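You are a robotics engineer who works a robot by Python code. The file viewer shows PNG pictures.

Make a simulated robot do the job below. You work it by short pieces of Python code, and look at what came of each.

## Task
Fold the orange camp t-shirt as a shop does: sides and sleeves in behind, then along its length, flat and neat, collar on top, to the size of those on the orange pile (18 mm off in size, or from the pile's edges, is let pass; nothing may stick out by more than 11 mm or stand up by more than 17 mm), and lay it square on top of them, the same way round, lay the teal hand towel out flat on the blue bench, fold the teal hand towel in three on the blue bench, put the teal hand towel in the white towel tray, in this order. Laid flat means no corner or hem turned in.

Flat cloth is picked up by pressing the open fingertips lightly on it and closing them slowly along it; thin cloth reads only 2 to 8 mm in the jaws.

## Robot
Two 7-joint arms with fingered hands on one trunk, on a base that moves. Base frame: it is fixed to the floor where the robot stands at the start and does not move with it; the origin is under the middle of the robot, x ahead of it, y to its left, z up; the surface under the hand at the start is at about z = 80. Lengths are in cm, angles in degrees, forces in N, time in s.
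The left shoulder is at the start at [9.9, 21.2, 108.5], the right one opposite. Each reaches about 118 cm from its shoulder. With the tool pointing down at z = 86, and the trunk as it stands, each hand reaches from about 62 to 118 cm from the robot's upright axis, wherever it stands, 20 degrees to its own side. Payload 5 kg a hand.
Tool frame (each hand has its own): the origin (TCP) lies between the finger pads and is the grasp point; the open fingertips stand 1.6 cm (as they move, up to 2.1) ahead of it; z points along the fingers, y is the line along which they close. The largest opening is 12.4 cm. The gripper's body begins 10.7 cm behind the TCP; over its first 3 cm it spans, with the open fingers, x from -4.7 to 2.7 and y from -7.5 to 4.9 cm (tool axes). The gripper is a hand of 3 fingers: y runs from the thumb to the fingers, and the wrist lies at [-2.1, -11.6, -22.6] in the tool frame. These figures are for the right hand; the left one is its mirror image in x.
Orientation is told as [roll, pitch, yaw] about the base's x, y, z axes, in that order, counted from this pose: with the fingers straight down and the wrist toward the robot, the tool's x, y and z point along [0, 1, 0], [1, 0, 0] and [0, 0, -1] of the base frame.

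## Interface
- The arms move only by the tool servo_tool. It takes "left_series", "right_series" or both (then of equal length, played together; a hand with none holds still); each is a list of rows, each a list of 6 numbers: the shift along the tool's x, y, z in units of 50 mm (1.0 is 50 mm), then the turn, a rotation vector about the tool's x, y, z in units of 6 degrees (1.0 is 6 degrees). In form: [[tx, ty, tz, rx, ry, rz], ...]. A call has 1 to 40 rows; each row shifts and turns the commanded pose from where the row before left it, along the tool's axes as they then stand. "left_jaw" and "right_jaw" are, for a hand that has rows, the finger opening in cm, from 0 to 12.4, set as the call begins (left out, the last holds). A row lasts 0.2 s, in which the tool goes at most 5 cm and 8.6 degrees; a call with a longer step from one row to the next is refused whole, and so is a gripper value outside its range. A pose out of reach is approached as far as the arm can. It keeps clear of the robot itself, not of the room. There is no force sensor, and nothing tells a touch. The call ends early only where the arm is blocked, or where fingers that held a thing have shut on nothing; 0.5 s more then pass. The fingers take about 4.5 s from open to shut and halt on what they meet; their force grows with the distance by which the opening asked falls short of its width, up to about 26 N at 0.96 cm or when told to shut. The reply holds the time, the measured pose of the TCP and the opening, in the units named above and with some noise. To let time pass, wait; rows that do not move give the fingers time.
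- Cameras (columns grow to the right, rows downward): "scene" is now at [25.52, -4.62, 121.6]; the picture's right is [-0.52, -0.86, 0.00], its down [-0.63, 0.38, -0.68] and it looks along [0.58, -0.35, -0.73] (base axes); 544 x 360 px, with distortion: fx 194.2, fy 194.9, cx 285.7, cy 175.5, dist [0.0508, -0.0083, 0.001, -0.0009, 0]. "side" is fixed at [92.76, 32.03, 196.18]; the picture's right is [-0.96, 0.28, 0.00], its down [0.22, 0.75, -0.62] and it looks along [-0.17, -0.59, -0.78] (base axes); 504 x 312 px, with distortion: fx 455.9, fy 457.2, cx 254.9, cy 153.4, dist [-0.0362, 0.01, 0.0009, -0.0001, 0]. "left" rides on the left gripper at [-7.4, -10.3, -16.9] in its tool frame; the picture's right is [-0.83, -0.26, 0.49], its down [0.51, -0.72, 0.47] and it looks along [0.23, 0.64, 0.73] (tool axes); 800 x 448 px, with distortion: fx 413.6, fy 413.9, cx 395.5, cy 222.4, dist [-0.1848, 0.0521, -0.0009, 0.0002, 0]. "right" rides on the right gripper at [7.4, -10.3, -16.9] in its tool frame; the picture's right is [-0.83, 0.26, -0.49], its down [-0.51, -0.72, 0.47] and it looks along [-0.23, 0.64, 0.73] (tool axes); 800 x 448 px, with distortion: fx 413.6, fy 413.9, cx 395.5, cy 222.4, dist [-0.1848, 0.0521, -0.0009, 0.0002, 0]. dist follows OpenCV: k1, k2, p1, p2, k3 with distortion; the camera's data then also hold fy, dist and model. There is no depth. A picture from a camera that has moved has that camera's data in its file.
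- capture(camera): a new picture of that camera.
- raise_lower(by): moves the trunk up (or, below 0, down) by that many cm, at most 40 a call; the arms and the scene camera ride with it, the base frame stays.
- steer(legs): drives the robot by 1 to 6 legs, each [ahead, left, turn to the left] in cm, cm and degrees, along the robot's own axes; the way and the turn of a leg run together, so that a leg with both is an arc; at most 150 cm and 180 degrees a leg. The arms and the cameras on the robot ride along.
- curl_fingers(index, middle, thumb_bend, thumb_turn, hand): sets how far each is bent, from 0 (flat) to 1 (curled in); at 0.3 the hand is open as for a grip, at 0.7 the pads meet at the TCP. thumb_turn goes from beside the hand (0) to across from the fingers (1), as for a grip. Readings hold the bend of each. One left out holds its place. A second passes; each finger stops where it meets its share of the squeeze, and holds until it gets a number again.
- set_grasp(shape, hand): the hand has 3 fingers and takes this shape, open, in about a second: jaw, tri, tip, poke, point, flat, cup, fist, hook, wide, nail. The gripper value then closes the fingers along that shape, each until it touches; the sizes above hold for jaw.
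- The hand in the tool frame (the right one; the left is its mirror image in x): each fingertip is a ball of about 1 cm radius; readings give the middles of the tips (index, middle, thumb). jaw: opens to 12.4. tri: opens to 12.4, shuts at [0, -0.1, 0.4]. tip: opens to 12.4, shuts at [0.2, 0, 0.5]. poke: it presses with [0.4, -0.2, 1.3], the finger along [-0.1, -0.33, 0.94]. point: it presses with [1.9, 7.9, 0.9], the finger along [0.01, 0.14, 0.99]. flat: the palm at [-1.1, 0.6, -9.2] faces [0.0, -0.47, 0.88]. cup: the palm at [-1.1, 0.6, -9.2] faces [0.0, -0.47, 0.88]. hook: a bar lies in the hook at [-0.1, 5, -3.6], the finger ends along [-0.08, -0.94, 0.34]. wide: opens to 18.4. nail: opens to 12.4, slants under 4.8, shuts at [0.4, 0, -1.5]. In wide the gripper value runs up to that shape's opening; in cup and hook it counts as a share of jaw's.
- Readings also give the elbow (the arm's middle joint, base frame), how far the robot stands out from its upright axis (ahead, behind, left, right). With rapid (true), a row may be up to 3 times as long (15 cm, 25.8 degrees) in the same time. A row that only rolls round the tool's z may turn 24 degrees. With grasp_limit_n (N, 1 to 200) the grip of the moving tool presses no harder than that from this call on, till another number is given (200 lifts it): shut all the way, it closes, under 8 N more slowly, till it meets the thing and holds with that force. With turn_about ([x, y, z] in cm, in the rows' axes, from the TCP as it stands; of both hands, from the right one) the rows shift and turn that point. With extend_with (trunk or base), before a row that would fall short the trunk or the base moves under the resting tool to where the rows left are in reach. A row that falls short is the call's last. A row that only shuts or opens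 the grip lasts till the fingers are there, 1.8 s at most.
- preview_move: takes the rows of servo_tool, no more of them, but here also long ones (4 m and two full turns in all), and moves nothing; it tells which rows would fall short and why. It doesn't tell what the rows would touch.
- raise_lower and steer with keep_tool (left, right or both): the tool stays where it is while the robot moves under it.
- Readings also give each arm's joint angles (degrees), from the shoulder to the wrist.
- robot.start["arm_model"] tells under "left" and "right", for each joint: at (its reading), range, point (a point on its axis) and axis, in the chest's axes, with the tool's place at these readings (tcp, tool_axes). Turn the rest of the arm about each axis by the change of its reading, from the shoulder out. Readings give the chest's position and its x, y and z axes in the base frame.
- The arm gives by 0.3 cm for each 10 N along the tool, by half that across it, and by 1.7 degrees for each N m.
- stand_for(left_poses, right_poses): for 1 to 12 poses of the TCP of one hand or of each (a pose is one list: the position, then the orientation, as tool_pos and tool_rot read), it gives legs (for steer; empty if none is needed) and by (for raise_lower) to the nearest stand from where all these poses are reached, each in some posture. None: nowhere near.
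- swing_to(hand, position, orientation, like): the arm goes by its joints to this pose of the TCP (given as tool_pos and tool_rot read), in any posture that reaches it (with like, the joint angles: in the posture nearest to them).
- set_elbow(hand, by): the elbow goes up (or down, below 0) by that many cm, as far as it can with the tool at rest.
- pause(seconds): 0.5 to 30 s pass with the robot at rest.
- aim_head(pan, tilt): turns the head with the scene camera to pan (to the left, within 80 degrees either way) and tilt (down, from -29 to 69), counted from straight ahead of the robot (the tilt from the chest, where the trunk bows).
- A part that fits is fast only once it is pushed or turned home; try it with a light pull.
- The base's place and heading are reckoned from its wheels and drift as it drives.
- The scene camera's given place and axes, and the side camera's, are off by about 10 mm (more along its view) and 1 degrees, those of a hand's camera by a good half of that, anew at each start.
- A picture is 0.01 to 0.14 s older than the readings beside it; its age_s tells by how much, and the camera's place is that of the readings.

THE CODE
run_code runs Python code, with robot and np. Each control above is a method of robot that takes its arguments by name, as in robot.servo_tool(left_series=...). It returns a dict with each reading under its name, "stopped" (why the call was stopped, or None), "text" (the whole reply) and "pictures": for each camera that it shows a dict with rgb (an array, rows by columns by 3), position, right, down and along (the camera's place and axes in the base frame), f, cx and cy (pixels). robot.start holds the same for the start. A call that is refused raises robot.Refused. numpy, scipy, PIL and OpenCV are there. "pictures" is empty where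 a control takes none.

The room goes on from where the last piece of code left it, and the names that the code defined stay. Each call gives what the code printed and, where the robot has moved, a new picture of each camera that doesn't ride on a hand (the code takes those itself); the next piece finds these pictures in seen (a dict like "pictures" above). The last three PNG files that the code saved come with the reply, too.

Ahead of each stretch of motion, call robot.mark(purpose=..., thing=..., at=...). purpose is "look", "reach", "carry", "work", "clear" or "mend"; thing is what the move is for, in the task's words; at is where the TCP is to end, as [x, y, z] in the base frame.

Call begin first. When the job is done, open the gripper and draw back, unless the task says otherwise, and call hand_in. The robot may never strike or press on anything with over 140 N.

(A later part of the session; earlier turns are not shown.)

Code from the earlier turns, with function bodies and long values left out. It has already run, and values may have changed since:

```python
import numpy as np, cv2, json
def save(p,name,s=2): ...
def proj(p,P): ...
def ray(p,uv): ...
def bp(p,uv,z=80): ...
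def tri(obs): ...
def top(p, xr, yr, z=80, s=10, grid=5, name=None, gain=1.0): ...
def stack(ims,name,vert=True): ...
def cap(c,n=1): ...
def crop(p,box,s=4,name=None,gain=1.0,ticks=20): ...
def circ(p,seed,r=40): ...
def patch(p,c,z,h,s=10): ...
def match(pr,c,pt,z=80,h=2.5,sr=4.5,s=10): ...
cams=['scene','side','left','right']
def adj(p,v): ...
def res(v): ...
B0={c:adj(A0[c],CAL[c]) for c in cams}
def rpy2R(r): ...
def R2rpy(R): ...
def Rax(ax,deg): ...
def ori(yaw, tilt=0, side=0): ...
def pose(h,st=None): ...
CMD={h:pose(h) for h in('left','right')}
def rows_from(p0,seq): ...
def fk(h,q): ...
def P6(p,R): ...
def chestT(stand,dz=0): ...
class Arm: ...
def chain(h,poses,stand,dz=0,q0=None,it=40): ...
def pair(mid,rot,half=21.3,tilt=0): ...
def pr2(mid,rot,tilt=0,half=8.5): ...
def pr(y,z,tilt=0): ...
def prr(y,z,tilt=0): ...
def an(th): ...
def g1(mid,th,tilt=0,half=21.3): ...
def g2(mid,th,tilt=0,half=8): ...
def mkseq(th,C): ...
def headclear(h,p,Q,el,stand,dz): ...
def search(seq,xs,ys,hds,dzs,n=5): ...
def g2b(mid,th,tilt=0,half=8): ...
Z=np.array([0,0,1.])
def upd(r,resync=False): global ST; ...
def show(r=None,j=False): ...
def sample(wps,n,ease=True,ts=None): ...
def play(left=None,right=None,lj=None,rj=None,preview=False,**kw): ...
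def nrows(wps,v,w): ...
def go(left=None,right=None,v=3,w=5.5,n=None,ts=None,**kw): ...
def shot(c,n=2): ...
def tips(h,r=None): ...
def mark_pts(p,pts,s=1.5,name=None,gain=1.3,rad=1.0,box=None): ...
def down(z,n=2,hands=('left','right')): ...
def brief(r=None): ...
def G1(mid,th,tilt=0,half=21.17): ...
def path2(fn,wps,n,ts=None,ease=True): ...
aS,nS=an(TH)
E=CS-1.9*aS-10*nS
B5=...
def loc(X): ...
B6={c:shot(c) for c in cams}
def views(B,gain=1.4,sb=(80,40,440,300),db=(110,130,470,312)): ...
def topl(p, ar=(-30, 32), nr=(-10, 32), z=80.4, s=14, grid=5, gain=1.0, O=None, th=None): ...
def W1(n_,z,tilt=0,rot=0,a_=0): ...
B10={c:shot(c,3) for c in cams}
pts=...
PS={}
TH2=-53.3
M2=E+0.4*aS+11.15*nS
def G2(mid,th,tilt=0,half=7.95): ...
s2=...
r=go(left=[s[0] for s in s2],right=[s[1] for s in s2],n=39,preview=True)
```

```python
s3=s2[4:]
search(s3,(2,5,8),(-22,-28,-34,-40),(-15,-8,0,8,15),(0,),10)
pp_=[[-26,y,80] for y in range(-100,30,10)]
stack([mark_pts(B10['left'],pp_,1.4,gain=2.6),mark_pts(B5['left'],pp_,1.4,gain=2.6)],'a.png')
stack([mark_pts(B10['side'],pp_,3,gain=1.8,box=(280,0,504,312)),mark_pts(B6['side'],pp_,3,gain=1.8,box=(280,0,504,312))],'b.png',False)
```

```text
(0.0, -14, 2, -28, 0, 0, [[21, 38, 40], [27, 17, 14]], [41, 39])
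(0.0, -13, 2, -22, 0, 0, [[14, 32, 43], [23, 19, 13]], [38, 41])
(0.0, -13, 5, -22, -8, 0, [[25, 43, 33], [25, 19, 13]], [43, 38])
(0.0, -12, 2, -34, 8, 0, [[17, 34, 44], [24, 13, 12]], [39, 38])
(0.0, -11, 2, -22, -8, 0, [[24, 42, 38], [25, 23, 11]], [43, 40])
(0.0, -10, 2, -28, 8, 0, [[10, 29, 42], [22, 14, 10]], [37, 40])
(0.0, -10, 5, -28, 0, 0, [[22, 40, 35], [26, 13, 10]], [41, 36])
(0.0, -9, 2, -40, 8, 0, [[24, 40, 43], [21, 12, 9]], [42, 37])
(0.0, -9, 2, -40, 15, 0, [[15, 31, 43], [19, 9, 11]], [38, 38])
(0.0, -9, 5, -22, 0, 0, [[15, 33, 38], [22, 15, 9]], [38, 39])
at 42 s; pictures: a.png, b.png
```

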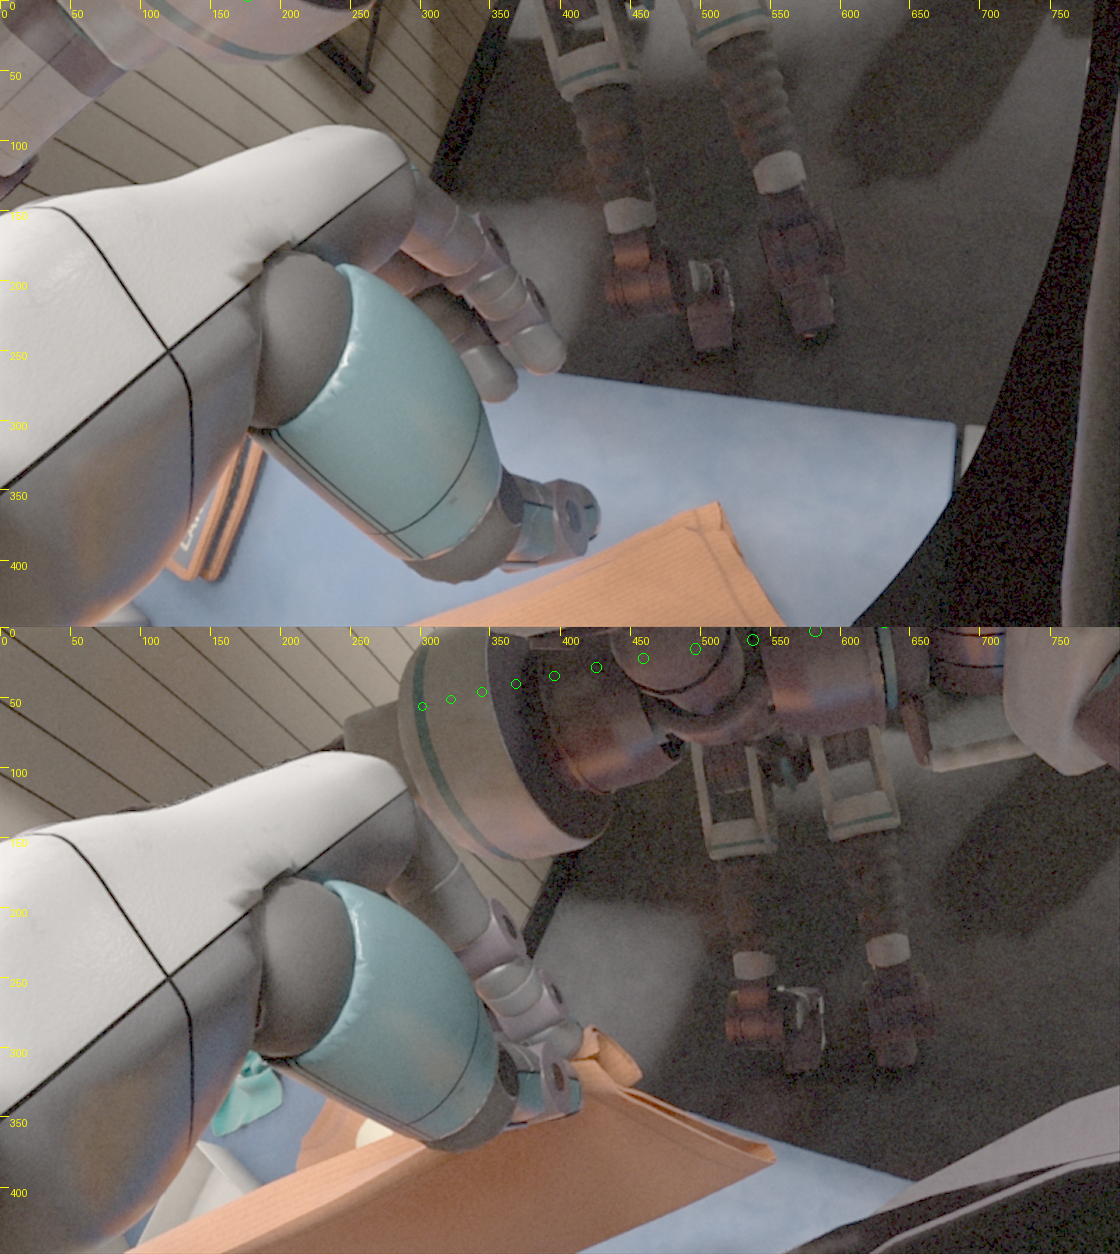

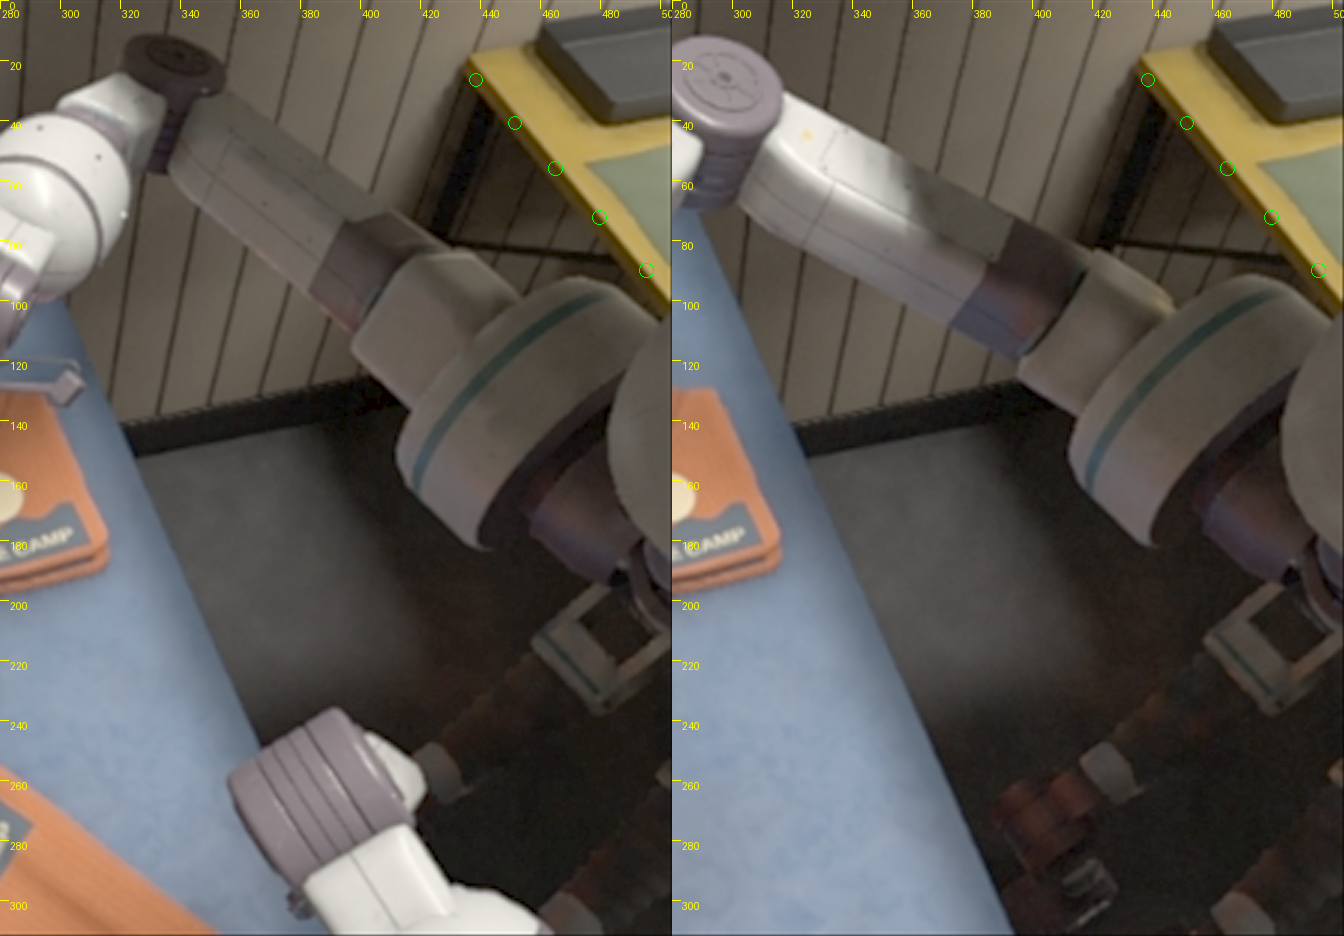

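```python
gl,gr=G2(M2+86*Z,TH2)
robot.mark(purpose='reach',thing='orange camp t-shirt',at=list(gl[0]-4*Z))
r=go(left=[(np.array([76,-1,95]),ori(-72,2)),gl],right=[(np.array([70.5,-17,94]),ori(110,-2)),gr],lj=6,rj=6,ts=[0,2.2,3.2],n=19); show(j=True); print(r['left_fingertips'],r['right_fingertips'])
B11={c:shot(c) for c in cams}
def foot(h,z): t=tips(h).copy(); t[:,2]=z; return t
stack([mark_pts(B11[h],foot(h,81.6),1.4,rad=.4) for h in('left','right')],'a.png')
stack([mark_pts(B11['scene'],np.r_[foot('left',81.6),foot('right',81.6)],4,rad=.4,box=(130,80,400,270)),mark_pts(B11['side'],np.r_[foot('left',81.6),foot('right',81.6)],4,rad=.4,box=(150,170,420,312))],'b.png')
print([loc(t) for t in tips('left')],[loc(t) for t in tips('right')])
```

```text
t 47.0 stopped None
left [81.87, -3.82, 85.95] [-0.2, 0.1, -53.4] w 5.92 err [ 0.14  0.04 -0.05] 0.2 [0.51, 0.51, 0.5, 1.0] ([123.7, 26.3, -86.9, 99.3, 85.0, -55.5, 5.5], [50.3, 42.19, 106.8])
right [69.06, -13.5, 85.89] [0.3, 0.0, 126.7] w 5.71 err [ 0.08 -0.13 -0.11] 0.3 [0.51, 0.51, 0.53, 1.0] ([-45.8, 117.2, 80.1, 115.5, 126.0, -69.0, -67.0], [57.4, -60.69, 111.51])
[[-0.76, 3.94, 0.56], [1.47, 3.8, 0.44], [0.02, -4.07, 0.34]] [[0.92, 4.01, 0.54], [-1.47, 3.99, 0.52], [0.0, -3.97, 0.35]]
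[array([ 5. , 18.1, 85.4]), array([ 5.1, 20.3, 85.5]), array([-2.9, 19.6, 85.6])] [array([-4.3,  2.7, 85.4]), array([-4. ,  5. , 85.4]), array([ 3.8,  2.8, 85.5])]
at 47 s; pictures: scene, side, a.png, b.png
```

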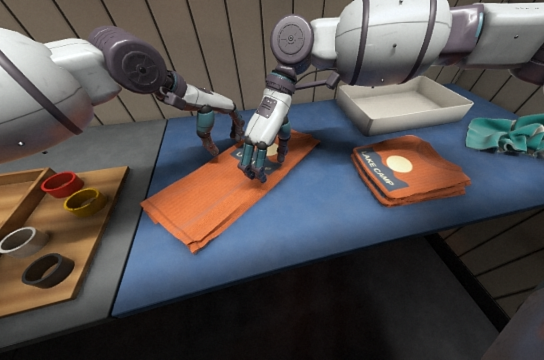

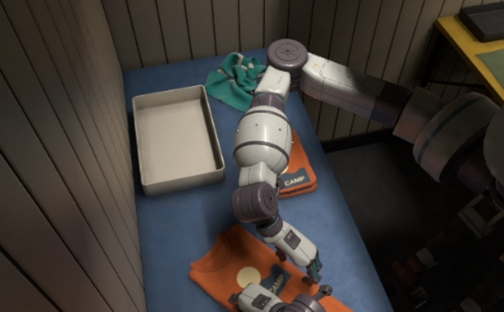

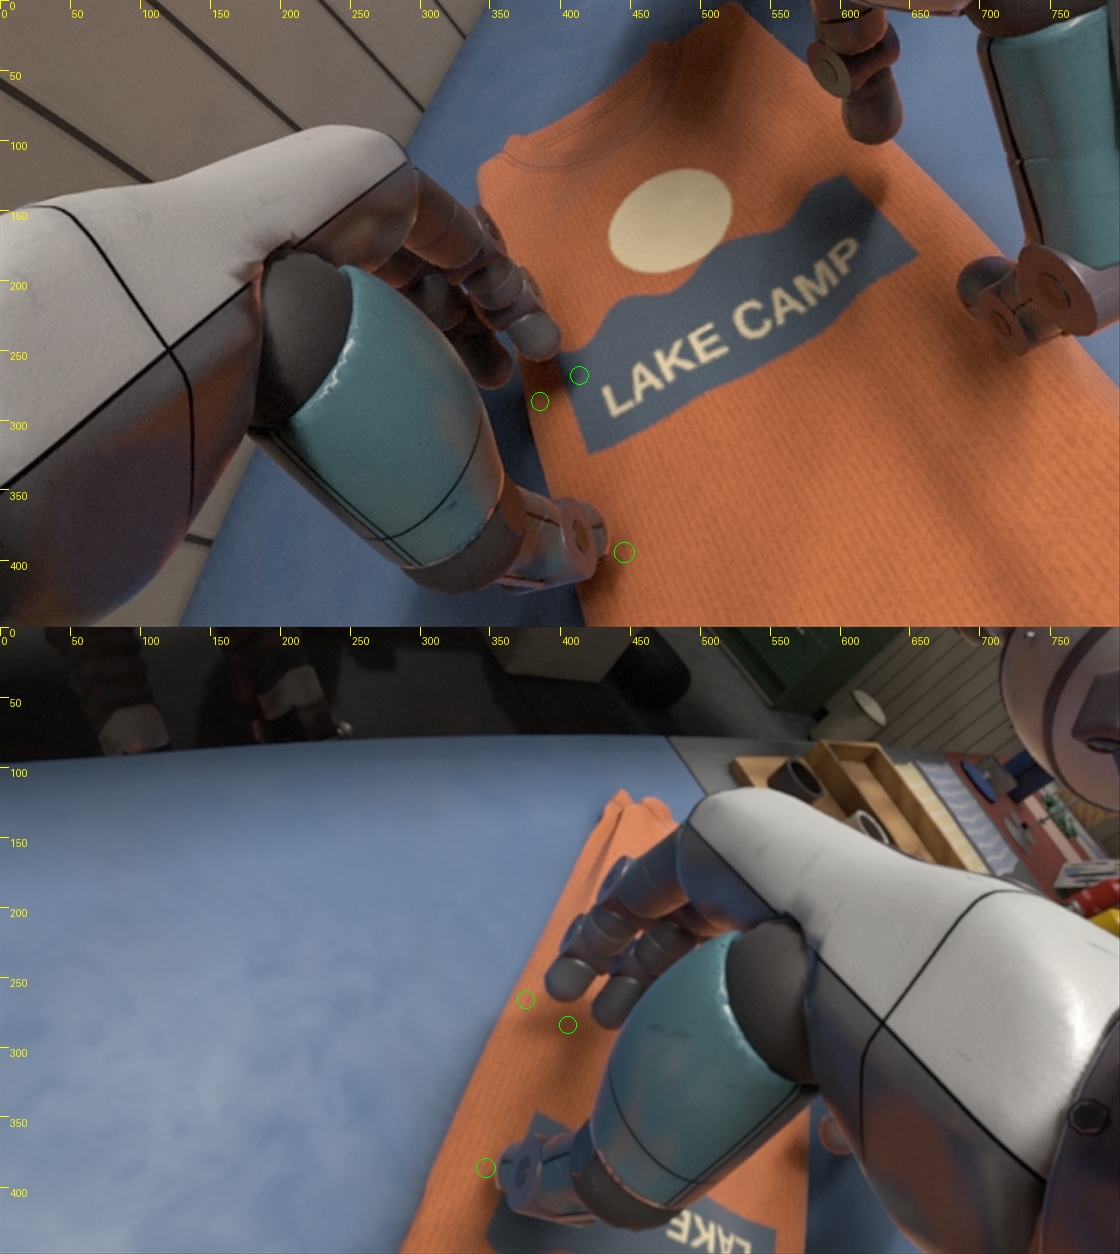

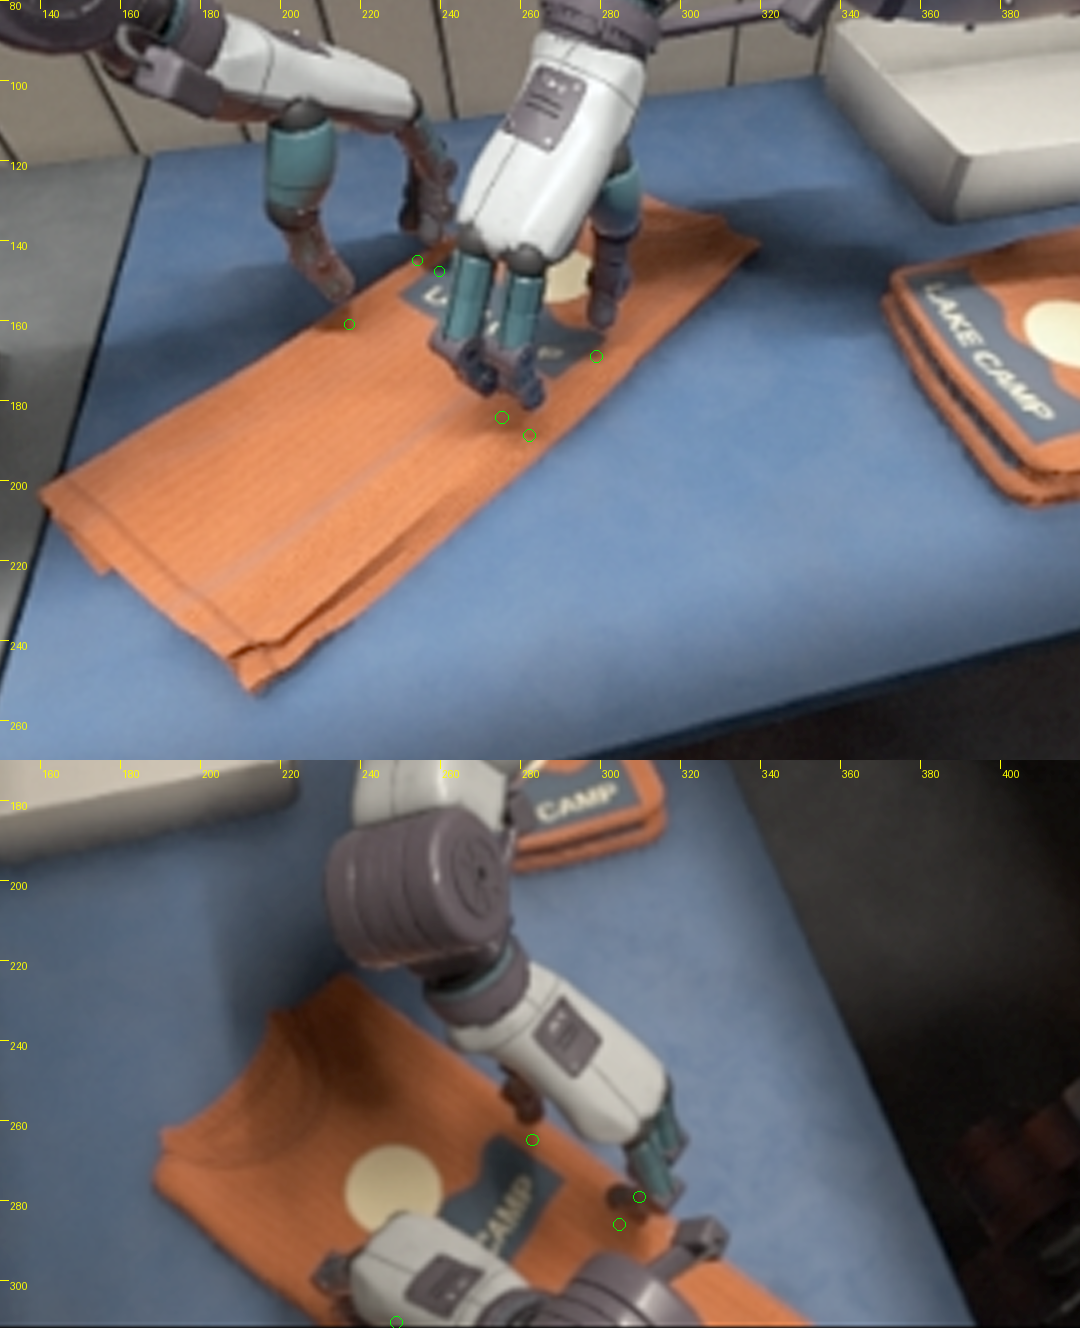

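```python
def G2t(mid,th,t0=-1.2,half=7.9):
    a,n=an(th); mid=np.array(mid,float); return (mid+half*n,ori(th,t0)),(mid-half*n,ori(180+th,t0))
gl,gr=G2t(M2+0.05*nS+82.9*Z,TH2)
go(left=[gl],right=[gr],n=4); brief()
for z in(82.5,82.2,81.95):
    down(z,1); brief()
```

```text
l z82.90 e[ 0.14  0.07 -0.06] rot[0.1, -1.0, -53.4] w5.92 tz[82.35 82.47 82.43] | r z82.90 e[ 0.11 -0.09 -0.08] rot[0.0, -1.2, 126.7] w5.71 tz[82.36 82.38 82.39]
l z82.50 e[ 0.14  0.09 -0.06] rot[0.0, -1.0, -53.4] w5.92 tz[81.95 82.07 82.03] | r z82.50 e[ 0.1  -0.08 -0.09] rot[0.0, -1.2, 126.7] w5.71 tz[81.95 81.97 81.98]
l z82.20 e[ 0.15  0.12 -0.02] rot[0.1, -1.0, -53.4] w5.92 tz[81.69 81.81 81.77] | r z82.20 e[ 0.09 -0.08 -0.06] rot[0.0, -1.2, 126.7] w5.71 tz[81.68 81.7  81.71]
l z81.95 e[0.11 0.09 0.15] rot[0.1, -1.0, -53.4] w5.95 tz[81.61 81.73 81.69] | r z81.95 e[ 0.04 -0.07  0.08] rot[0.0, -1.1, 126.7] w5.95 tz[81.57 81.59 81.57]
at 50 s; pictures: scene, side
```

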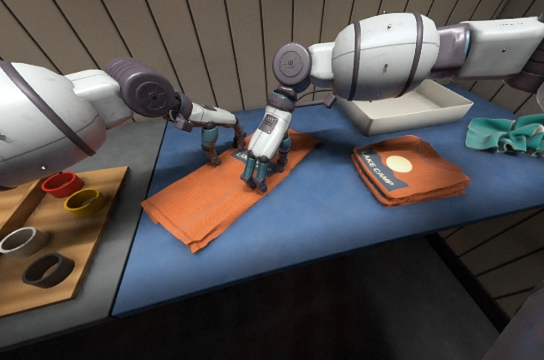

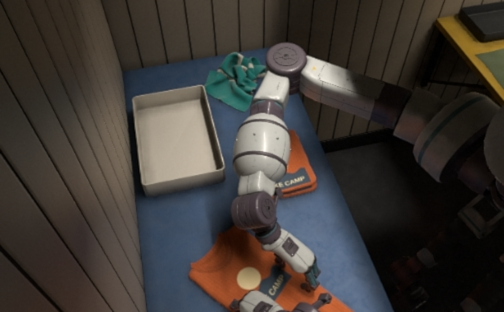

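```python
robot.mark(purpose='work',thing='orange camp t-shirt',at=list(M2+81.85*Z+7.9*nS))
down({'left':81.87,'right':81.8},1)
r=play(left=[CMD['left']]*12,right=[CMD['right']]*12,lj=0,rj=0); brief(); show()
B12={c:shot(c) for c in cams}
views(B12,sb=(120,80,400,280),db=(150,170,430,312))
```

```text
l z81.87 e[0.01 0.07 0.27] rot[0.1, -1.0, -53.4] w0.00 tz[81.62 81.69 81.71] | r z81.80 e[ 0.08 -0.09  0.28] rot[-0.1, -1.0, 126.7] w0.00 tz[81.56 81.57 81.59]
t 56.0 stopped None
left [81.73, -3.79, 82.14] [0.1, -1.0, -53.4] w 0.0 err [0.01 0.07 0.27] 0.2 [0.7, 0.71, 0.67, 1.0] 
right [69.13, -13.39, 82.08] [-0.1, -1.0, 126.7] w 0.0 err [ 0.08 -0.09  0.28] 0.2 [0.69, 0.71, 0.69, 1.0]
at 56 s; pictures: scene, side, a.png, b.png
```

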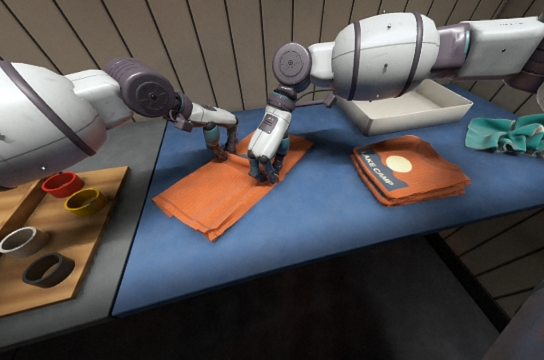

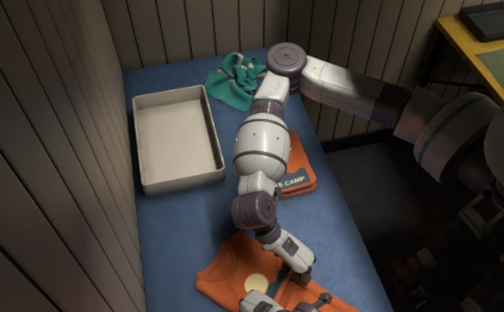

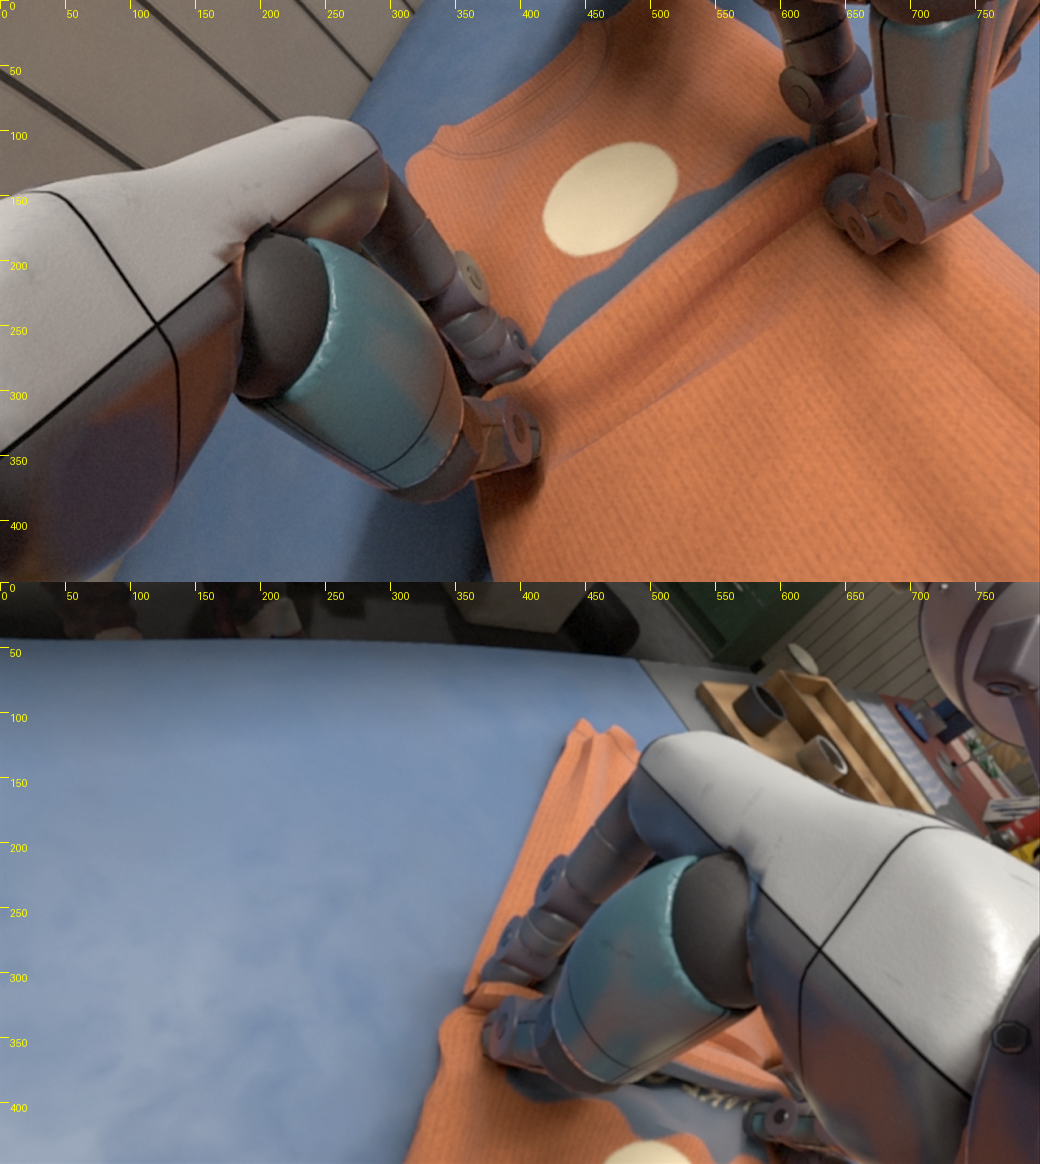

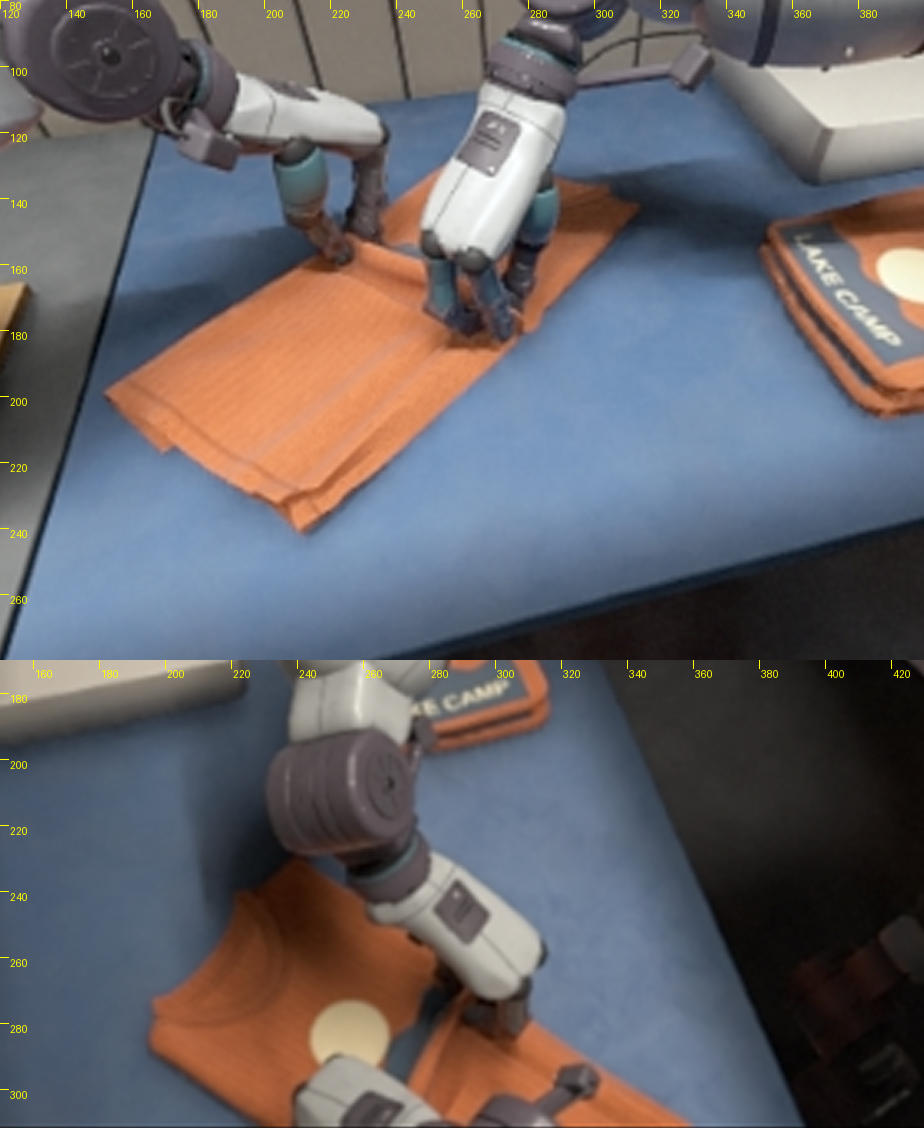

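```python
def G2(mid,th,tilt=0,half=7.93):
    a,n=an(th); mid=np.array(mid,float); return (mid+half*n,ori(th,-tilt)),(mid-half*n,ori(180+th,tilt))
m=M2+0.05*nS
robot.mark(purpose='work',thing='orange camp t-shirt',at=list(m+111*Z+7.9*nS))
r=play(**path2(G2,[[m[0],m[1],81.85,TH2,0],[m[0],m[1],95,TH2,0],[m[0],m[1],105,TH2,0],[m[0]-1,m[1]-3,111,TH2-4,0]],22,ts=[0,1.4,2.4,3.1])); show(j=True)
B13={c:shot(c) for c in cams}
views(B13,sb=(120,20,400,240),db=(150,130,430,312))
```

```text
t 61.0 stopped None
left [81.2, -7.34, 111.01] [-0.1, 0.1, -57.2] w 0.0 err [ 0.14 -0.04  0.01] 0.2 [0.7, 0.71, 0.67, 1.0] ([138.5, 19.8, -76.0, 90.0, 101.3, -71.0, 1.5], [52.1, 37.39, 119.29])
right [67.86, -15.95, 110.87] [0.0, 0.0, 122.8] w 0.0 err [ 0.15 -0.08 -0.13] 0.1 [0.69, 0.71, 0.69, 1.0] ([-26.6, 117.4, 88.0, 110.0, 140.6, -85.1, -54.8], [55.02, -61.21, 119.89])
at 62 s; pictures: scene, side, a.png, b.png
```

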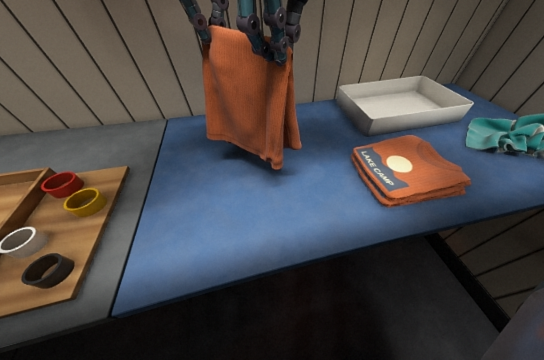

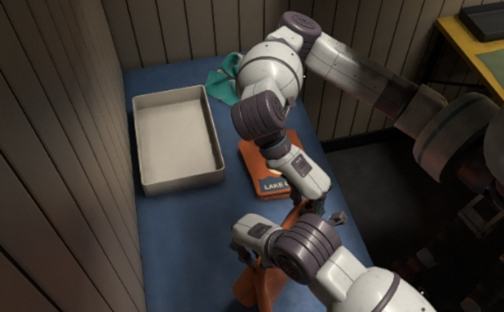

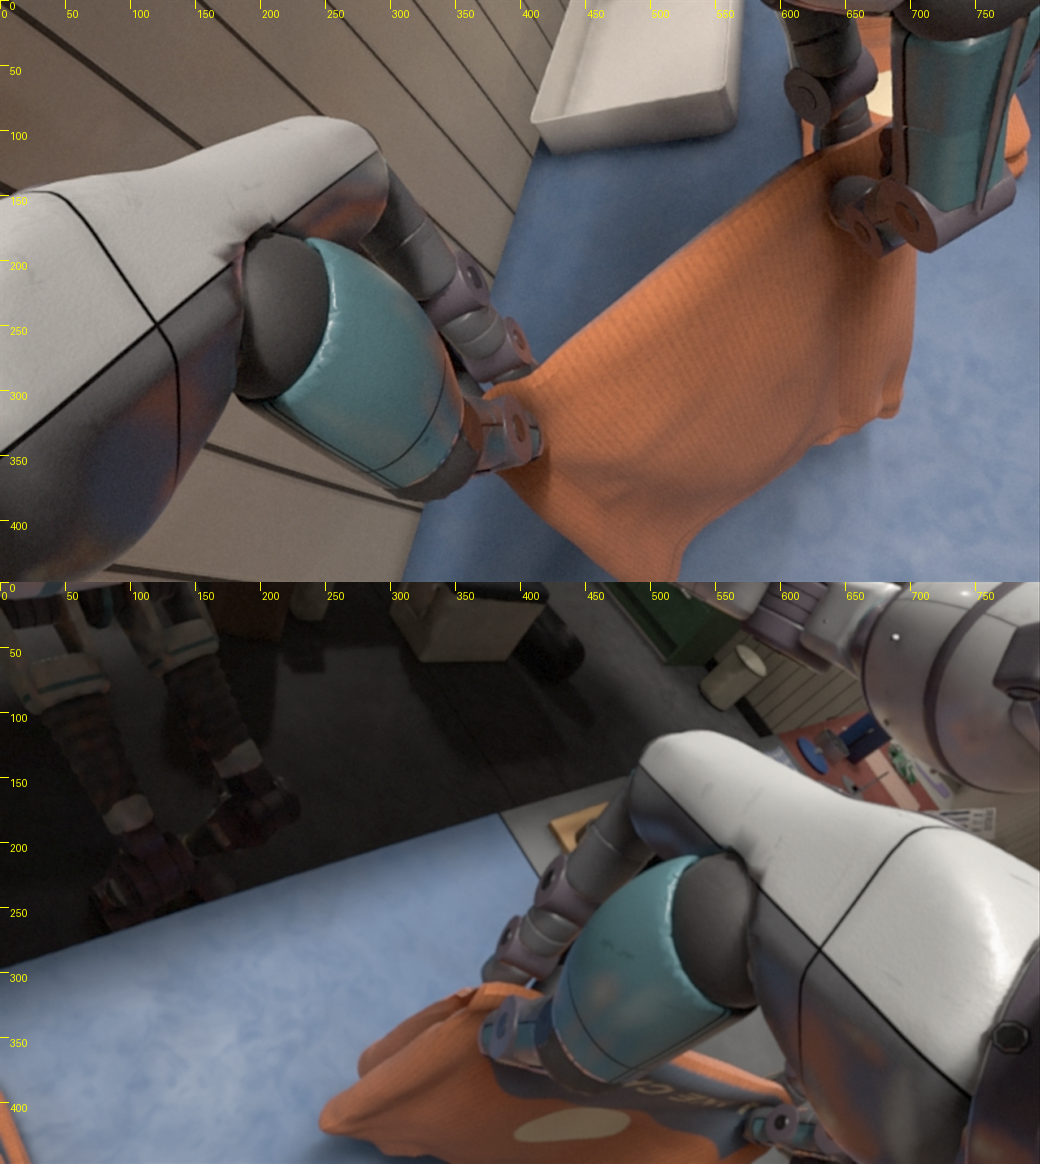

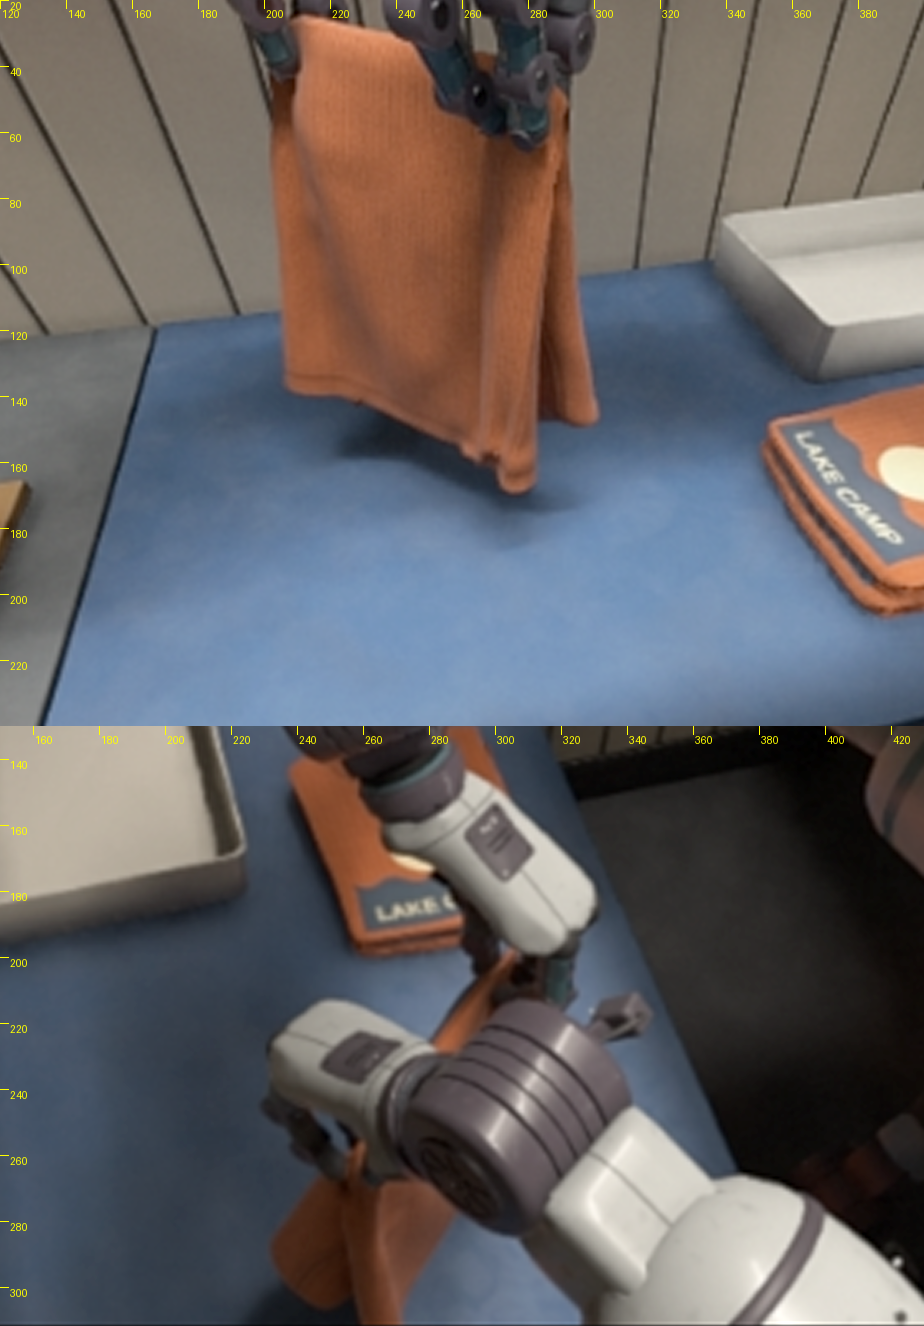

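```python
def rel(X):
    l,r_=CMD['left'][0],CMD['right'][0]; n=(l-r_)/np.linalg.norm(l-r_); a=np.array([n[1],-n[0],0]); d=np.array(X)-(l+r_)/2
    return np.array([d@a,d@n,d[2]]).round(1)
for k,o in {'hemNear':[('scene',(277,169.5)),('left',(690,319)),('right',(278,378))],'shNear':[('scene',(300,148.5)),('right',(246,416))],
 'flapc':[('scene',(264,159.5)),('left',(634,342))]}.items():
    X,e=tri([(B13[c],uv) for c,uv in o]); print(k,rel(X),e)
print('hemFar',[rel(bp(B13['scene'],(206,138),z)[0]) for z in(86,87,88)])
print('shFar',[rel(bp(B13['side'],(247,306),z)[0]) for z in(87,89)],[rel(bp(B13['side'],(232,289),z)[0]) for z in(85,87)])
crop(B13['scene'],(180,10,330,190),6,'a.png',gain=1.3); crop(B13['right'],(220,280,660,448),3.5,'b.png',gain=1.4); crop(B13['side'],(200,180,340,312),7,'c.png',gain=1.5)
```

```text
hemNear [ -1.1  -8.3 -25. ] [0.39, 1.28, 1.09]
shNear [  5.3  -9.9 -21.1] [0.07, 0.07]
flapc [ -1.4  -3.7 -24. ] [0.36, 0.36]
hemFar [array([ -5. ,  15.8, -25. ]), array([ -5.5,  14.4, -24. ]), array([ -6.1,  13. , -23. ])]
shFar [array([  1.3,  10.9, -24. ]), array([  0.8,  11.4, -22. ])] [array([  7.6,   9.6, -26. ]), array([  7. ,  10.1, -24. ])]
at 62 s; pictures: a.png, b.png, c.png
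```

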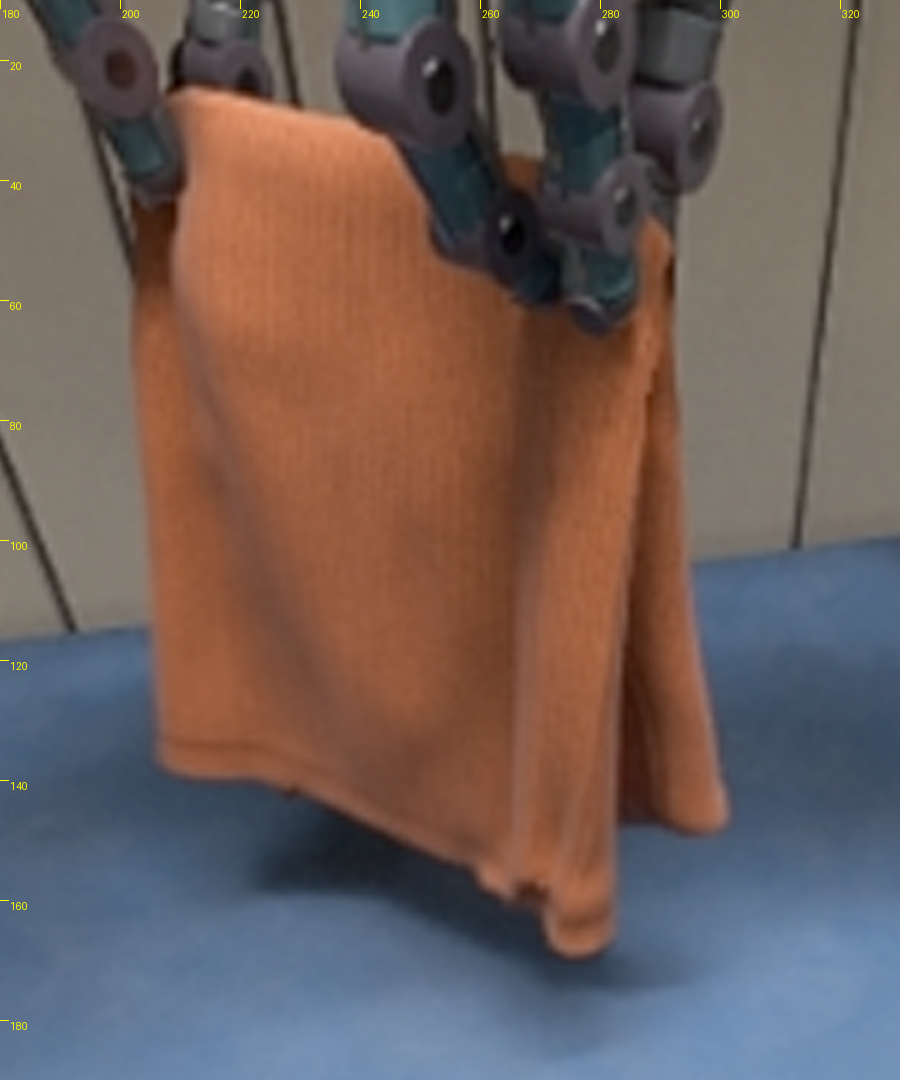

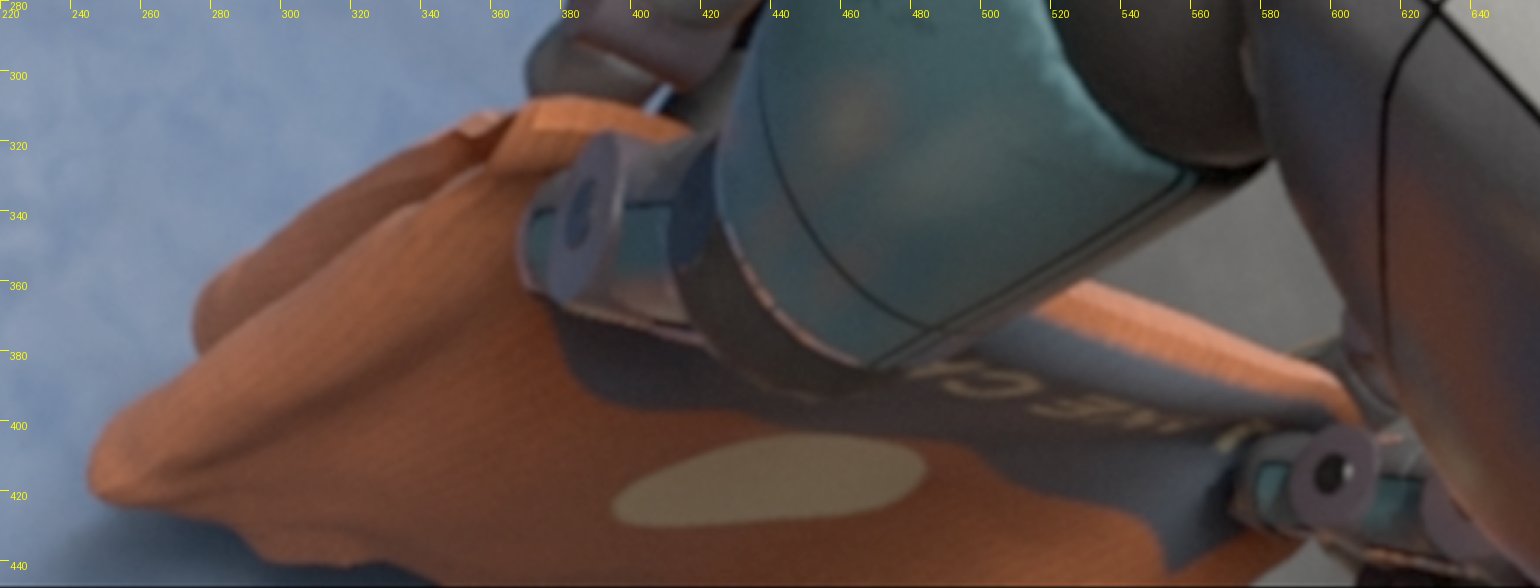

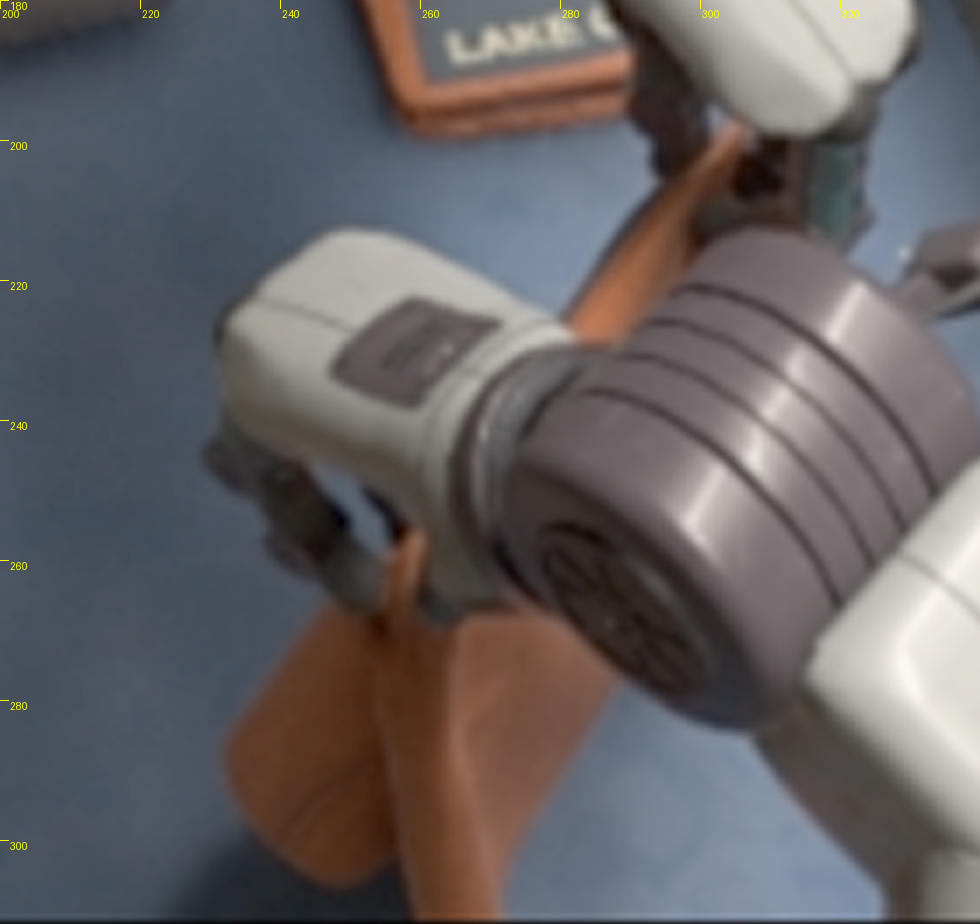

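```python
robot.mark(purpose='carry',thing='orange camp t-shirt',at=[70.5,-40,87])
r=robot.steer(legs=[[-3.3,-13.8,-17]]); upd(r); print(r['stopped'],r['robot x, y, heading'],r['chest position'])
l,r_=pose('left')[0],pose('right')[0]; mid=(l+r_)/2; thc=np.degrees(np.arctan2((l-r_)[1],(l-r_)[0]))-90
print(mid,thc,np.linalg.norm(l-r_),r['left_tool_rot'],r['right_tool_rot'])
CMDold=dict(CMD)
st0=np.array([7.73,-9.29,15.0]); st1=np.array(r['robot x, y, heading'])
def ride(st0,st1):
    Rz=Rax([0,0,1],st1[2]-st0[2])
    for h in CMD: CMD[h]=(Rz@(CMD[h][0]-[st0[0],st0[1],0])+[st1[0],st1[1],0],Rz@CMD[h][1])
print(B13['scene']['position']); ride(st0,st1); show(j=True)
B14={c:shot(c,3) for c in cams}
views(B14,sb=(120,20,440,260),db=(150,90,430,312))
stack([top(B14[c],(45,110),(-110,-20),z=80.1,s=8) for c in('scene','side')],'c.png',False)
```

```text
None [5.9, -22.83, -1.9] [14.25, -23.79, 109.73]
[ 69.15  -44.935 110.925] -74.07930481297763 15.931107933850678 [-0.1, 0.1, -74.2] [0.0, -0.1, 105.9]
[ 34.92867251  -7.83841737 120.28994818]
t 64.7 stopped None
left [76.81, -42.75, 110.94] [-0.1, 0.1, -74.2] w 0.0 err [ 0.17 -0.51 -0.06] 0.1 [0.7, 0.71, 0.67, 1.0] ([138.5, 19.8, -76.0, 90.0, 101.3, -71.0, 1.6], [62.01, 8.71, 119.21])
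right [61.49, -47.12, 110.91] [0.0, -0.1, 105.9] w 0.0 err [ 0.11 -0.56 -0.09] 0.1 [0.69, 0.71, 0.69, 1.0] ([-26.6, 117.4, 88.0, 110.0, 140.6, -85.2, -54.8], [36.11, -86.61, 119.91])
at 67 s; pictures: scene, side, a.png, b.png, c.png
```

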